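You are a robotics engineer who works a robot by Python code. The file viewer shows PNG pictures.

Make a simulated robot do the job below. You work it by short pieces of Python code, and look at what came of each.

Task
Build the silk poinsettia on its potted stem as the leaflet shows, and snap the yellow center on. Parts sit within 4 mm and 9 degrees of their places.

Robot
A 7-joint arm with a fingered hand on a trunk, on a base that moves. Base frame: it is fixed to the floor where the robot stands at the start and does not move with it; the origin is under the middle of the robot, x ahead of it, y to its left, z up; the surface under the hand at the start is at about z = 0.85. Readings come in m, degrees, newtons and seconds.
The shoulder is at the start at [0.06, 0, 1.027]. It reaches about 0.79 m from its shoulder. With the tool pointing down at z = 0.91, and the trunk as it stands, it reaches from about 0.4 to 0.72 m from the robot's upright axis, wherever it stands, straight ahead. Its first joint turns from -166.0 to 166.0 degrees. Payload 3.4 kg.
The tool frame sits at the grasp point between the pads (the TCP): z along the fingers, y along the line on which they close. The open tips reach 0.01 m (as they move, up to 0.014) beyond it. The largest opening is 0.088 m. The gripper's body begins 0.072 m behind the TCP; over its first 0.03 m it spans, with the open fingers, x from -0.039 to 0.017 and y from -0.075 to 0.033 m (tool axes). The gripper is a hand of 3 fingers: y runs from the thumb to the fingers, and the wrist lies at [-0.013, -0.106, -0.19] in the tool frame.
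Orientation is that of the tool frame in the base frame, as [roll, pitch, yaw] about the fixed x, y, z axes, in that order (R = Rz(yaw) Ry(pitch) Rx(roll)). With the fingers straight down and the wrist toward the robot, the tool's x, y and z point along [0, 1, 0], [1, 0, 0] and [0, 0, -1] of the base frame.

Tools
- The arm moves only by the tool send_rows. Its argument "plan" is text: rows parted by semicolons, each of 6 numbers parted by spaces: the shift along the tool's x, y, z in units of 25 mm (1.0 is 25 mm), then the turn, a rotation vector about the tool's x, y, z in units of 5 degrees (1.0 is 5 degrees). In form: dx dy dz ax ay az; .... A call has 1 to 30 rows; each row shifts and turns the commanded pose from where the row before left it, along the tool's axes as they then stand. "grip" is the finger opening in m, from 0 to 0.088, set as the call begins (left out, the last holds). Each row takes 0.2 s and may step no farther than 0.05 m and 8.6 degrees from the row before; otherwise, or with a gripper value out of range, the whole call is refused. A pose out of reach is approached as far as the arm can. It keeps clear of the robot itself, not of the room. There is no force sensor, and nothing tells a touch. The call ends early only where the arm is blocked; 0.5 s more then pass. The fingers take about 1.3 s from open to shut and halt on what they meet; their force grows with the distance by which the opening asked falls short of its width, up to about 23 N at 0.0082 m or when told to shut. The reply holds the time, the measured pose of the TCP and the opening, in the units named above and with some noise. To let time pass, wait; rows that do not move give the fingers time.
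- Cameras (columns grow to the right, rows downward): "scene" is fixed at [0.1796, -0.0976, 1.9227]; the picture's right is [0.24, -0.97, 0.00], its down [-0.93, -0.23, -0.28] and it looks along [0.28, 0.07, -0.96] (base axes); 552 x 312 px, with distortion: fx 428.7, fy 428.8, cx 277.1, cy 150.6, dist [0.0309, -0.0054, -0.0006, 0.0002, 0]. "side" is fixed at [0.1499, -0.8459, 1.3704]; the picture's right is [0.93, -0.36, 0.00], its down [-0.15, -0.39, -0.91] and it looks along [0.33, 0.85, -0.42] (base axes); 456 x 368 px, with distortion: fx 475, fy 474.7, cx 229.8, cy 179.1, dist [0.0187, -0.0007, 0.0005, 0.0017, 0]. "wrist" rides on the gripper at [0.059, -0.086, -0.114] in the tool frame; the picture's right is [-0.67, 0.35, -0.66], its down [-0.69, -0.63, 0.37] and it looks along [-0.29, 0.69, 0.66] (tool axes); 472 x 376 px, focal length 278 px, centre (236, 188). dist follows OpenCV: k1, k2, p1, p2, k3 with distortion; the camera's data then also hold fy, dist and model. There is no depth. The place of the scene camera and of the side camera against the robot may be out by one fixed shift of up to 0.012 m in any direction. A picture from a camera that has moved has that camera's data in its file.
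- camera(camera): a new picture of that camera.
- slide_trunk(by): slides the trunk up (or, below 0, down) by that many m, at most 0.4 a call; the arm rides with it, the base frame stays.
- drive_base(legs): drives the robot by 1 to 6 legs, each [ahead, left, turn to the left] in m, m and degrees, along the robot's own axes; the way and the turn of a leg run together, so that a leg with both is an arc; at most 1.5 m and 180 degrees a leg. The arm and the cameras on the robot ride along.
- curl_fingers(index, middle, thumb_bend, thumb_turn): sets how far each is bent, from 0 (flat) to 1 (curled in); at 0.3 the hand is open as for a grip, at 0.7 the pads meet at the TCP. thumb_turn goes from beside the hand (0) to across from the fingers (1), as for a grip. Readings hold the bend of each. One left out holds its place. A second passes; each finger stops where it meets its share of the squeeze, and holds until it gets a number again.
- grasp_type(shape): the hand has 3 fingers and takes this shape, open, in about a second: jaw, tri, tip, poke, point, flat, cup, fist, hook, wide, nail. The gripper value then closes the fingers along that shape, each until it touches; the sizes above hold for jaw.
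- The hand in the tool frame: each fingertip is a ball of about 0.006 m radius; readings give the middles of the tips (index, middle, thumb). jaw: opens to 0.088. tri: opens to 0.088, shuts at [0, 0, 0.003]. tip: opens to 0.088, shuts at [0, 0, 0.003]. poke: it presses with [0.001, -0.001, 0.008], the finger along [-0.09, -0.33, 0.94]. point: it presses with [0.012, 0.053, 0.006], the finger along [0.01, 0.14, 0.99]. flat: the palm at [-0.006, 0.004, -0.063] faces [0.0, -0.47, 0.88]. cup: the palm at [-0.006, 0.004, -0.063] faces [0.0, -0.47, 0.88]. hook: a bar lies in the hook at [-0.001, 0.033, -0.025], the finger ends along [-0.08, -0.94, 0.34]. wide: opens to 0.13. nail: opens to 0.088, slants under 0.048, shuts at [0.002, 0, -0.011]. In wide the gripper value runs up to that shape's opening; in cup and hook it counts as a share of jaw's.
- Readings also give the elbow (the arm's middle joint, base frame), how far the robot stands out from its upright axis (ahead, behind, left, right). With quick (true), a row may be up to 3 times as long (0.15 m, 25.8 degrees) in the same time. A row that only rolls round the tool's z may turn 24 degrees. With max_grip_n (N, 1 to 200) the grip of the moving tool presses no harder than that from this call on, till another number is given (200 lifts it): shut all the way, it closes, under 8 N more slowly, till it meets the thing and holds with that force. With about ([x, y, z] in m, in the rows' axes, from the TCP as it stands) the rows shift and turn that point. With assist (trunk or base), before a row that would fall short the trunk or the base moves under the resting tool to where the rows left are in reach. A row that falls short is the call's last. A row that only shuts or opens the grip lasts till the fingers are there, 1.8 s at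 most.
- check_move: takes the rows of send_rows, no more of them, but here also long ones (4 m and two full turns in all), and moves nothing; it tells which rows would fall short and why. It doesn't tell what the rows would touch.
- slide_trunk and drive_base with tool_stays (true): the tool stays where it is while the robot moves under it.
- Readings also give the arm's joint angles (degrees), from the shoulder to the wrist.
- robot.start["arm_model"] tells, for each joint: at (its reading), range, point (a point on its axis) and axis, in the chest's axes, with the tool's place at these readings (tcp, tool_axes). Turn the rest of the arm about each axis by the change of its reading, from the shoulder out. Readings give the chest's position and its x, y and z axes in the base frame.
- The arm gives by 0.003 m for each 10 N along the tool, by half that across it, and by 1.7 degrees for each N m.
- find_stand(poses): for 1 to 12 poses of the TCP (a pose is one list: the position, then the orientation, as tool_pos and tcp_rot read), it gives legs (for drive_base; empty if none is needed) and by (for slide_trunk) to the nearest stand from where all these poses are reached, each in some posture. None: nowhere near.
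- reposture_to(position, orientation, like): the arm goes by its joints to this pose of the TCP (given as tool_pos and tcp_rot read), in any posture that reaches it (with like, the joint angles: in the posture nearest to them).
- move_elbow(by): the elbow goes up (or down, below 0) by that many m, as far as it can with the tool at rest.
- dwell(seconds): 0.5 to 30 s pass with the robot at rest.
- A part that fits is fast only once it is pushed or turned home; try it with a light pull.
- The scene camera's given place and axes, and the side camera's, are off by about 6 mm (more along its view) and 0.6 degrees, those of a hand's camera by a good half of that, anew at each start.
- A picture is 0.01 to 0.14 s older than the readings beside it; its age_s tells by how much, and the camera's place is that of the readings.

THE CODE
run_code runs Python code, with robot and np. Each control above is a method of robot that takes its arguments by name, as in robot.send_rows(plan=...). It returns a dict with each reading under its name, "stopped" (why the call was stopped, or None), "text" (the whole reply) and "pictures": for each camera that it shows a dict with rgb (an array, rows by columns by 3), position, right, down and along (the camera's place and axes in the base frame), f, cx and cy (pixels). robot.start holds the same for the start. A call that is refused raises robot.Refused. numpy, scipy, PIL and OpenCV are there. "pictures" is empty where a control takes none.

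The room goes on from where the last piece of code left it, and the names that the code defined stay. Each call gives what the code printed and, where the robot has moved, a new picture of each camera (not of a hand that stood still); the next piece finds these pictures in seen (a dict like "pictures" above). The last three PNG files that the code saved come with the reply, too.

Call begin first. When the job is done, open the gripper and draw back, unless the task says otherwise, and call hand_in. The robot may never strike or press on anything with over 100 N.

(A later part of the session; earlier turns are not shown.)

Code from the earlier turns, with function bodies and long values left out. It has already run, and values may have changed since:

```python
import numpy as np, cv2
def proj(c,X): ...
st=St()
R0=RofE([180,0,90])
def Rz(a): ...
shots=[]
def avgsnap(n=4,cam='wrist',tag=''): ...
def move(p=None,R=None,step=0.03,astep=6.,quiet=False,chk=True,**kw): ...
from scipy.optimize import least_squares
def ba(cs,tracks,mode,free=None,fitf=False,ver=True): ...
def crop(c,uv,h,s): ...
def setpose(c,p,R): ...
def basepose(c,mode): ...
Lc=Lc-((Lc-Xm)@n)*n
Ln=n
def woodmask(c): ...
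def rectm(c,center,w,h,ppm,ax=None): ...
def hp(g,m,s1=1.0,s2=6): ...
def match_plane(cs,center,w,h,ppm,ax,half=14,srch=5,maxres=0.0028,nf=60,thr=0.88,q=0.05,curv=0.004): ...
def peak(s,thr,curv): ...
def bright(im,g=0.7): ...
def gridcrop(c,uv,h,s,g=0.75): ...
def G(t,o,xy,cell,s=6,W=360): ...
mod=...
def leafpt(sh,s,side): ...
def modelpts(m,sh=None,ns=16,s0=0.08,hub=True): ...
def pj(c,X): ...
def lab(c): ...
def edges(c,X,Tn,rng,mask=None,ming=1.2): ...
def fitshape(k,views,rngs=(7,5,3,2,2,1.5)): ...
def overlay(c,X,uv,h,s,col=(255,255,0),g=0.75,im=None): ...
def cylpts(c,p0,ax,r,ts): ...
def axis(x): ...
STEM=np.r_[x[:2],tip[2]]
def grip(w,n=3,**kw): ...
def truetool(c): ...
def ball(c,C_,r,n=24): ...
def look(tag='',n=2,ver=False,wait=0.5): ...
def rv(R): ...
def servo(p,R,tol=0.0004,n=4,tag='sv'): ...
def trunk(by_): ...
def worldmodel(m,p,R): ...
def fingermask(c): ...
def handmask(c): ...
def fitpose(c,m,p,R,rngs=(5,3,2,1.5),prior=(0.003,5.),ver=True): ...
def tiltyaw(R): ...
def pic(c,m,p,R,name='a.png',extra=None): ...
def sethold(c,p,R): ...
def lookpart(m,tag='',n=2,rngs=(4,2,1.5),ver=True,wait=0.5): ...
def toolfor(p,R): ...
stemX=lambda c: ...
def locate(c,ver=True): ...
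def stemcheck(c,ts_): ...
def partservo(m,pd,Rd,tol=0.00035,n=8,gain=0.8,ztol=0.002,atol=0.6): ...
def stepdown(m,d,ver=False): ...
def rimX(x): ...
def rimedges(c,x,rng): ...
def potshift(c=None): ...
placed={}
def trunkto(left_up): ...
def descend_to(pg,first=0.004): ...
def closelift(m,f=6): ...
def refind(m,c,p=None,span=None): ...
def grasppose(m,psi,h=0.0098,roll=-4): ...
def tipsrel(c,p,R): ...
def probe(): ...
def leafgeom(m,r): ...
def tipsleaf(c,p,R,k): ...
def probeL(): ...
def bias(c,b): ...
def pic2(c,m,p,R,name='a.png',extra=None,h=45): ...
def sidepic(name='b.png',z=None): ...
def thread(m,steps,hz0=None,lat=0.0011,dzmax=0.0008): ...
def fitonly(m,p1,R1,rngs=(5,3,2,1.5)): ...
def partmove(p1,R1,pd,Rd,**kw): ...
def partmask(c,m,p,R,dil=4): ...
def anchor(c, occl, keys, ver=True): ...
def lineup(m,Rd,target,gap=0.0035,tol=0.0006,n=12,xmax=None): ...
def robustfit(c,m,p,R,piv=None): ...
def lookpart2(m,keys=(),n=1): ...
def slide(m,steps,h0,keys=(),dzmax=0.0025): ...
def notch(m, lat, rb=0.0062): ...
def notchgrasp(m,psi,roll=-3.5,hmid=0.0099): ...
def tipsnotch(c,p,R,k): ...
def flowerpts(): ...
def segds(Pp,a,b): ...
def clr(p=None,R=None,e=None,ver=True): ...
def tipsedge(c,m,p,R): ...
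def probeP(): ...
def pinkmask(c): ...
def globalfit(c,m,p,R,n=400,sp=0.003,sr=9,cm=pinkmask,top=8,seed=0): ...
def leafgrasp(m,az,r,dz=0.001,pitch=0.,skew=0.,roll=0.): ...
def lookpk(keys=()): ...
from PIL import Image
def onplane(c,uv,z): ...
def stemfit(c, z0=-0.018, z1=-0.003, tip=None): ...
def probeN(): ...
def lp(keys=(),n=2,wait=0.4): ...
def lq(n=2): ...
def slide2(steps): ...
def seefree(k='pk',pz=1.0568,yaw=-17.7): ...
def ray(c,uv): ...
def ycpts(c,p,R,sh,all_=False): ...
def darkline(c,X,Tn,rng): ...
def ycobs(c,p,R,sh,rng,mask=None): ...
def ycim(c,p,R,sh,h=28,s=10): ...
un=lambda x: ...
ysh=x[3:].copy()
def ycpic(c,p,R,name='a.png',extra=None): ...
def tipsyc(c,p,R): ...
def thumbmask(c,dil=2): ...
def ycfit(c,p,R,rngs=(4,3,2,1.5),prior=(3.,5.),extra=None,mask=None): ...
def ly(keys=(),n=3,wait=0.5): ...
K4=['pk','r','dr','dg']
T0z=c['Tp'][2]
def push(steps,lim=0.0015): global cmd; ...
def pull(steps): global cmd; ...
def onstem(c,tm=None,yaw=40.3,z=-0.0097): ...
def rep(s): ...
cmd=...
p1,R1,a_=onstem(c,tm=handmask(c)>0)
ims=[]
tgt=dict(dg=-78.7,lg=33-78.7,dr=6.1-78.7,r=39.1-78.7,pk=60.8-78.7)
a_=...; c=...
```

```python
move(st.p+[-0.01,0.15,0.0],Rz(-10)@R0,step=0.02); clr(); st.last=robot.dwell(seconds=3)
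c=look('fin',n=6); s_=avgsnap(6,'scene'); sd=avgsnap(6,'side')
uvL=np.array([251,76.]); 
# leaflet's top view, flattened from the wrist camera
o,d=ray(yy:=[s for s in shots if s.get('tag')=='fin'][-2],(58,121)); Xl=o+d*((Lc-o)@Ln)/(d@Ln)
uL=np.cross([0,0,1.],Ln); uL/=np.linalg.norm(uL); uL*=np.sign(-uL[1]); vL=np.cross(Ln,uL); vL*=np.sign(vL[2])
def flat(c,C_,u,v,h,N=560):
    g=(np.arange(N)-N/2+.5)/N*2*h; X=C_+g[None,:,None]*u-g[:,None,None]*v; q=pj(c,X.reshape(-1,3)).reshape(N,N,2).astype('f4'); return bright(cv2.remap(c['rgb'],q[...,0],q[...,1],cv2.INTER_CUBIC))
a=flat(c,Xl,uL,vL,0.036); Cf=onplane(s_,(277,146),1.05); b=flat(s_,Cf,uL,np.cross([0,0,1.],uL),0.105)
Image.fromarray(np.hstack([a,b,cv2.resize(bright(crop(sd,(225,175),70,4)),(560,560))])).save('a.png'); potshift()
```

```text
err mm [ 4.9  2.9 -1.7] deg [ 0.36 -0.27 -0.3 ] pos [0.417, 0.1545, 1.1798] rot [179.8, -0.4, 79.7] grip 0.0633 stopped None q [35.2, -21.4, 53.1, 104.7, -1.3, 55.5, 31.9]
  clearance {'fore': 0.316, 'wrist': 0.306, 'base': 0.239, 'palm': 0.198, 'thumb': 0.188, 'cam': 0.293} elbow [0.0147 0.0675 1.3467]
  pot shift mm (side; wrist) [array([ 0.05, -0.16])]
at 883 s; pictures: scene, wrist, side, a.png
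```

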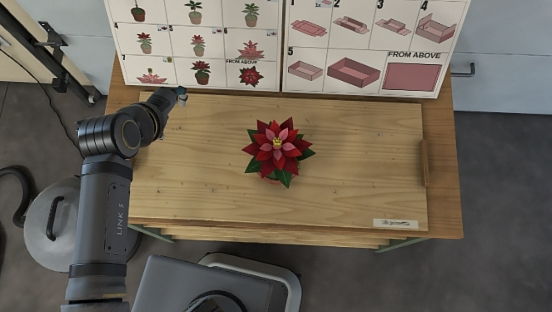

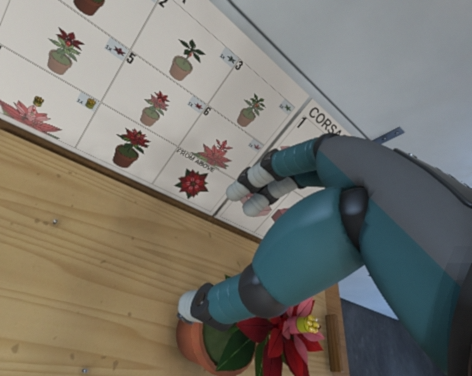

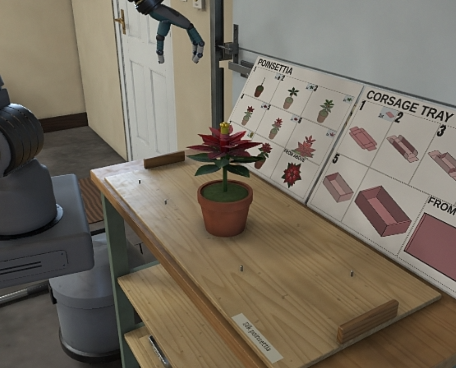

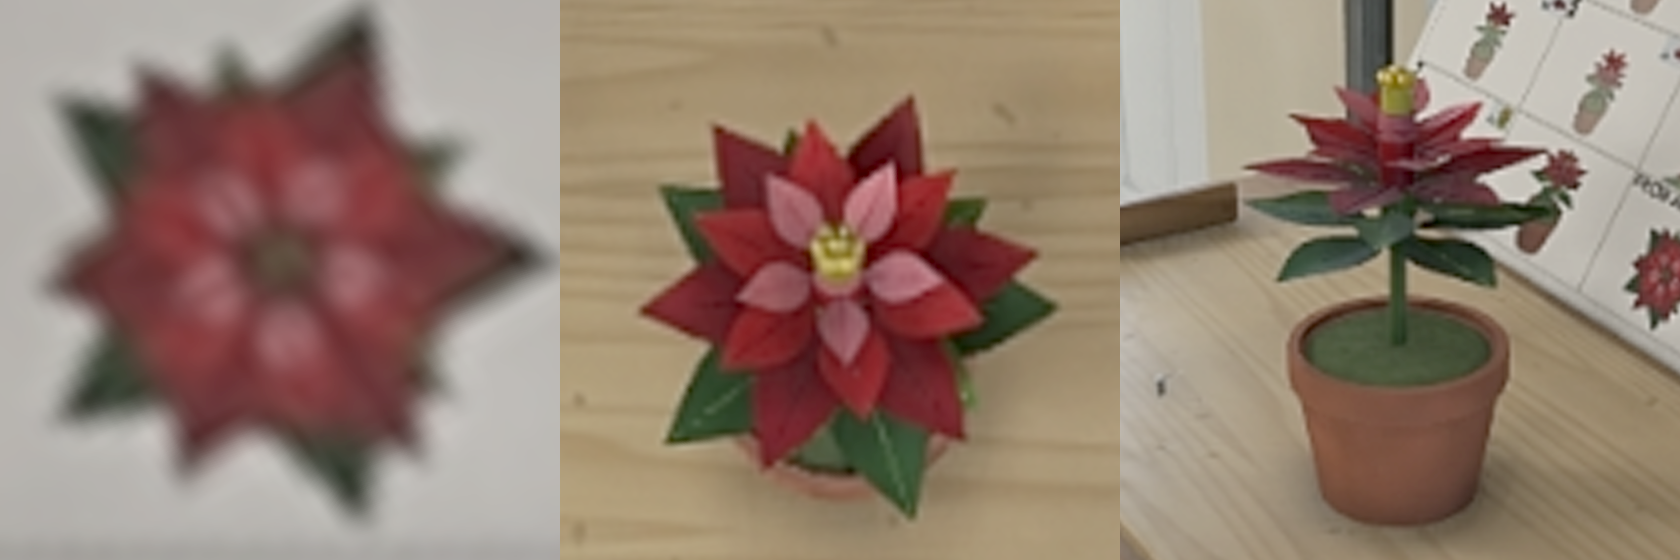

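Request:
hand_in()

```text
Handed in.
```

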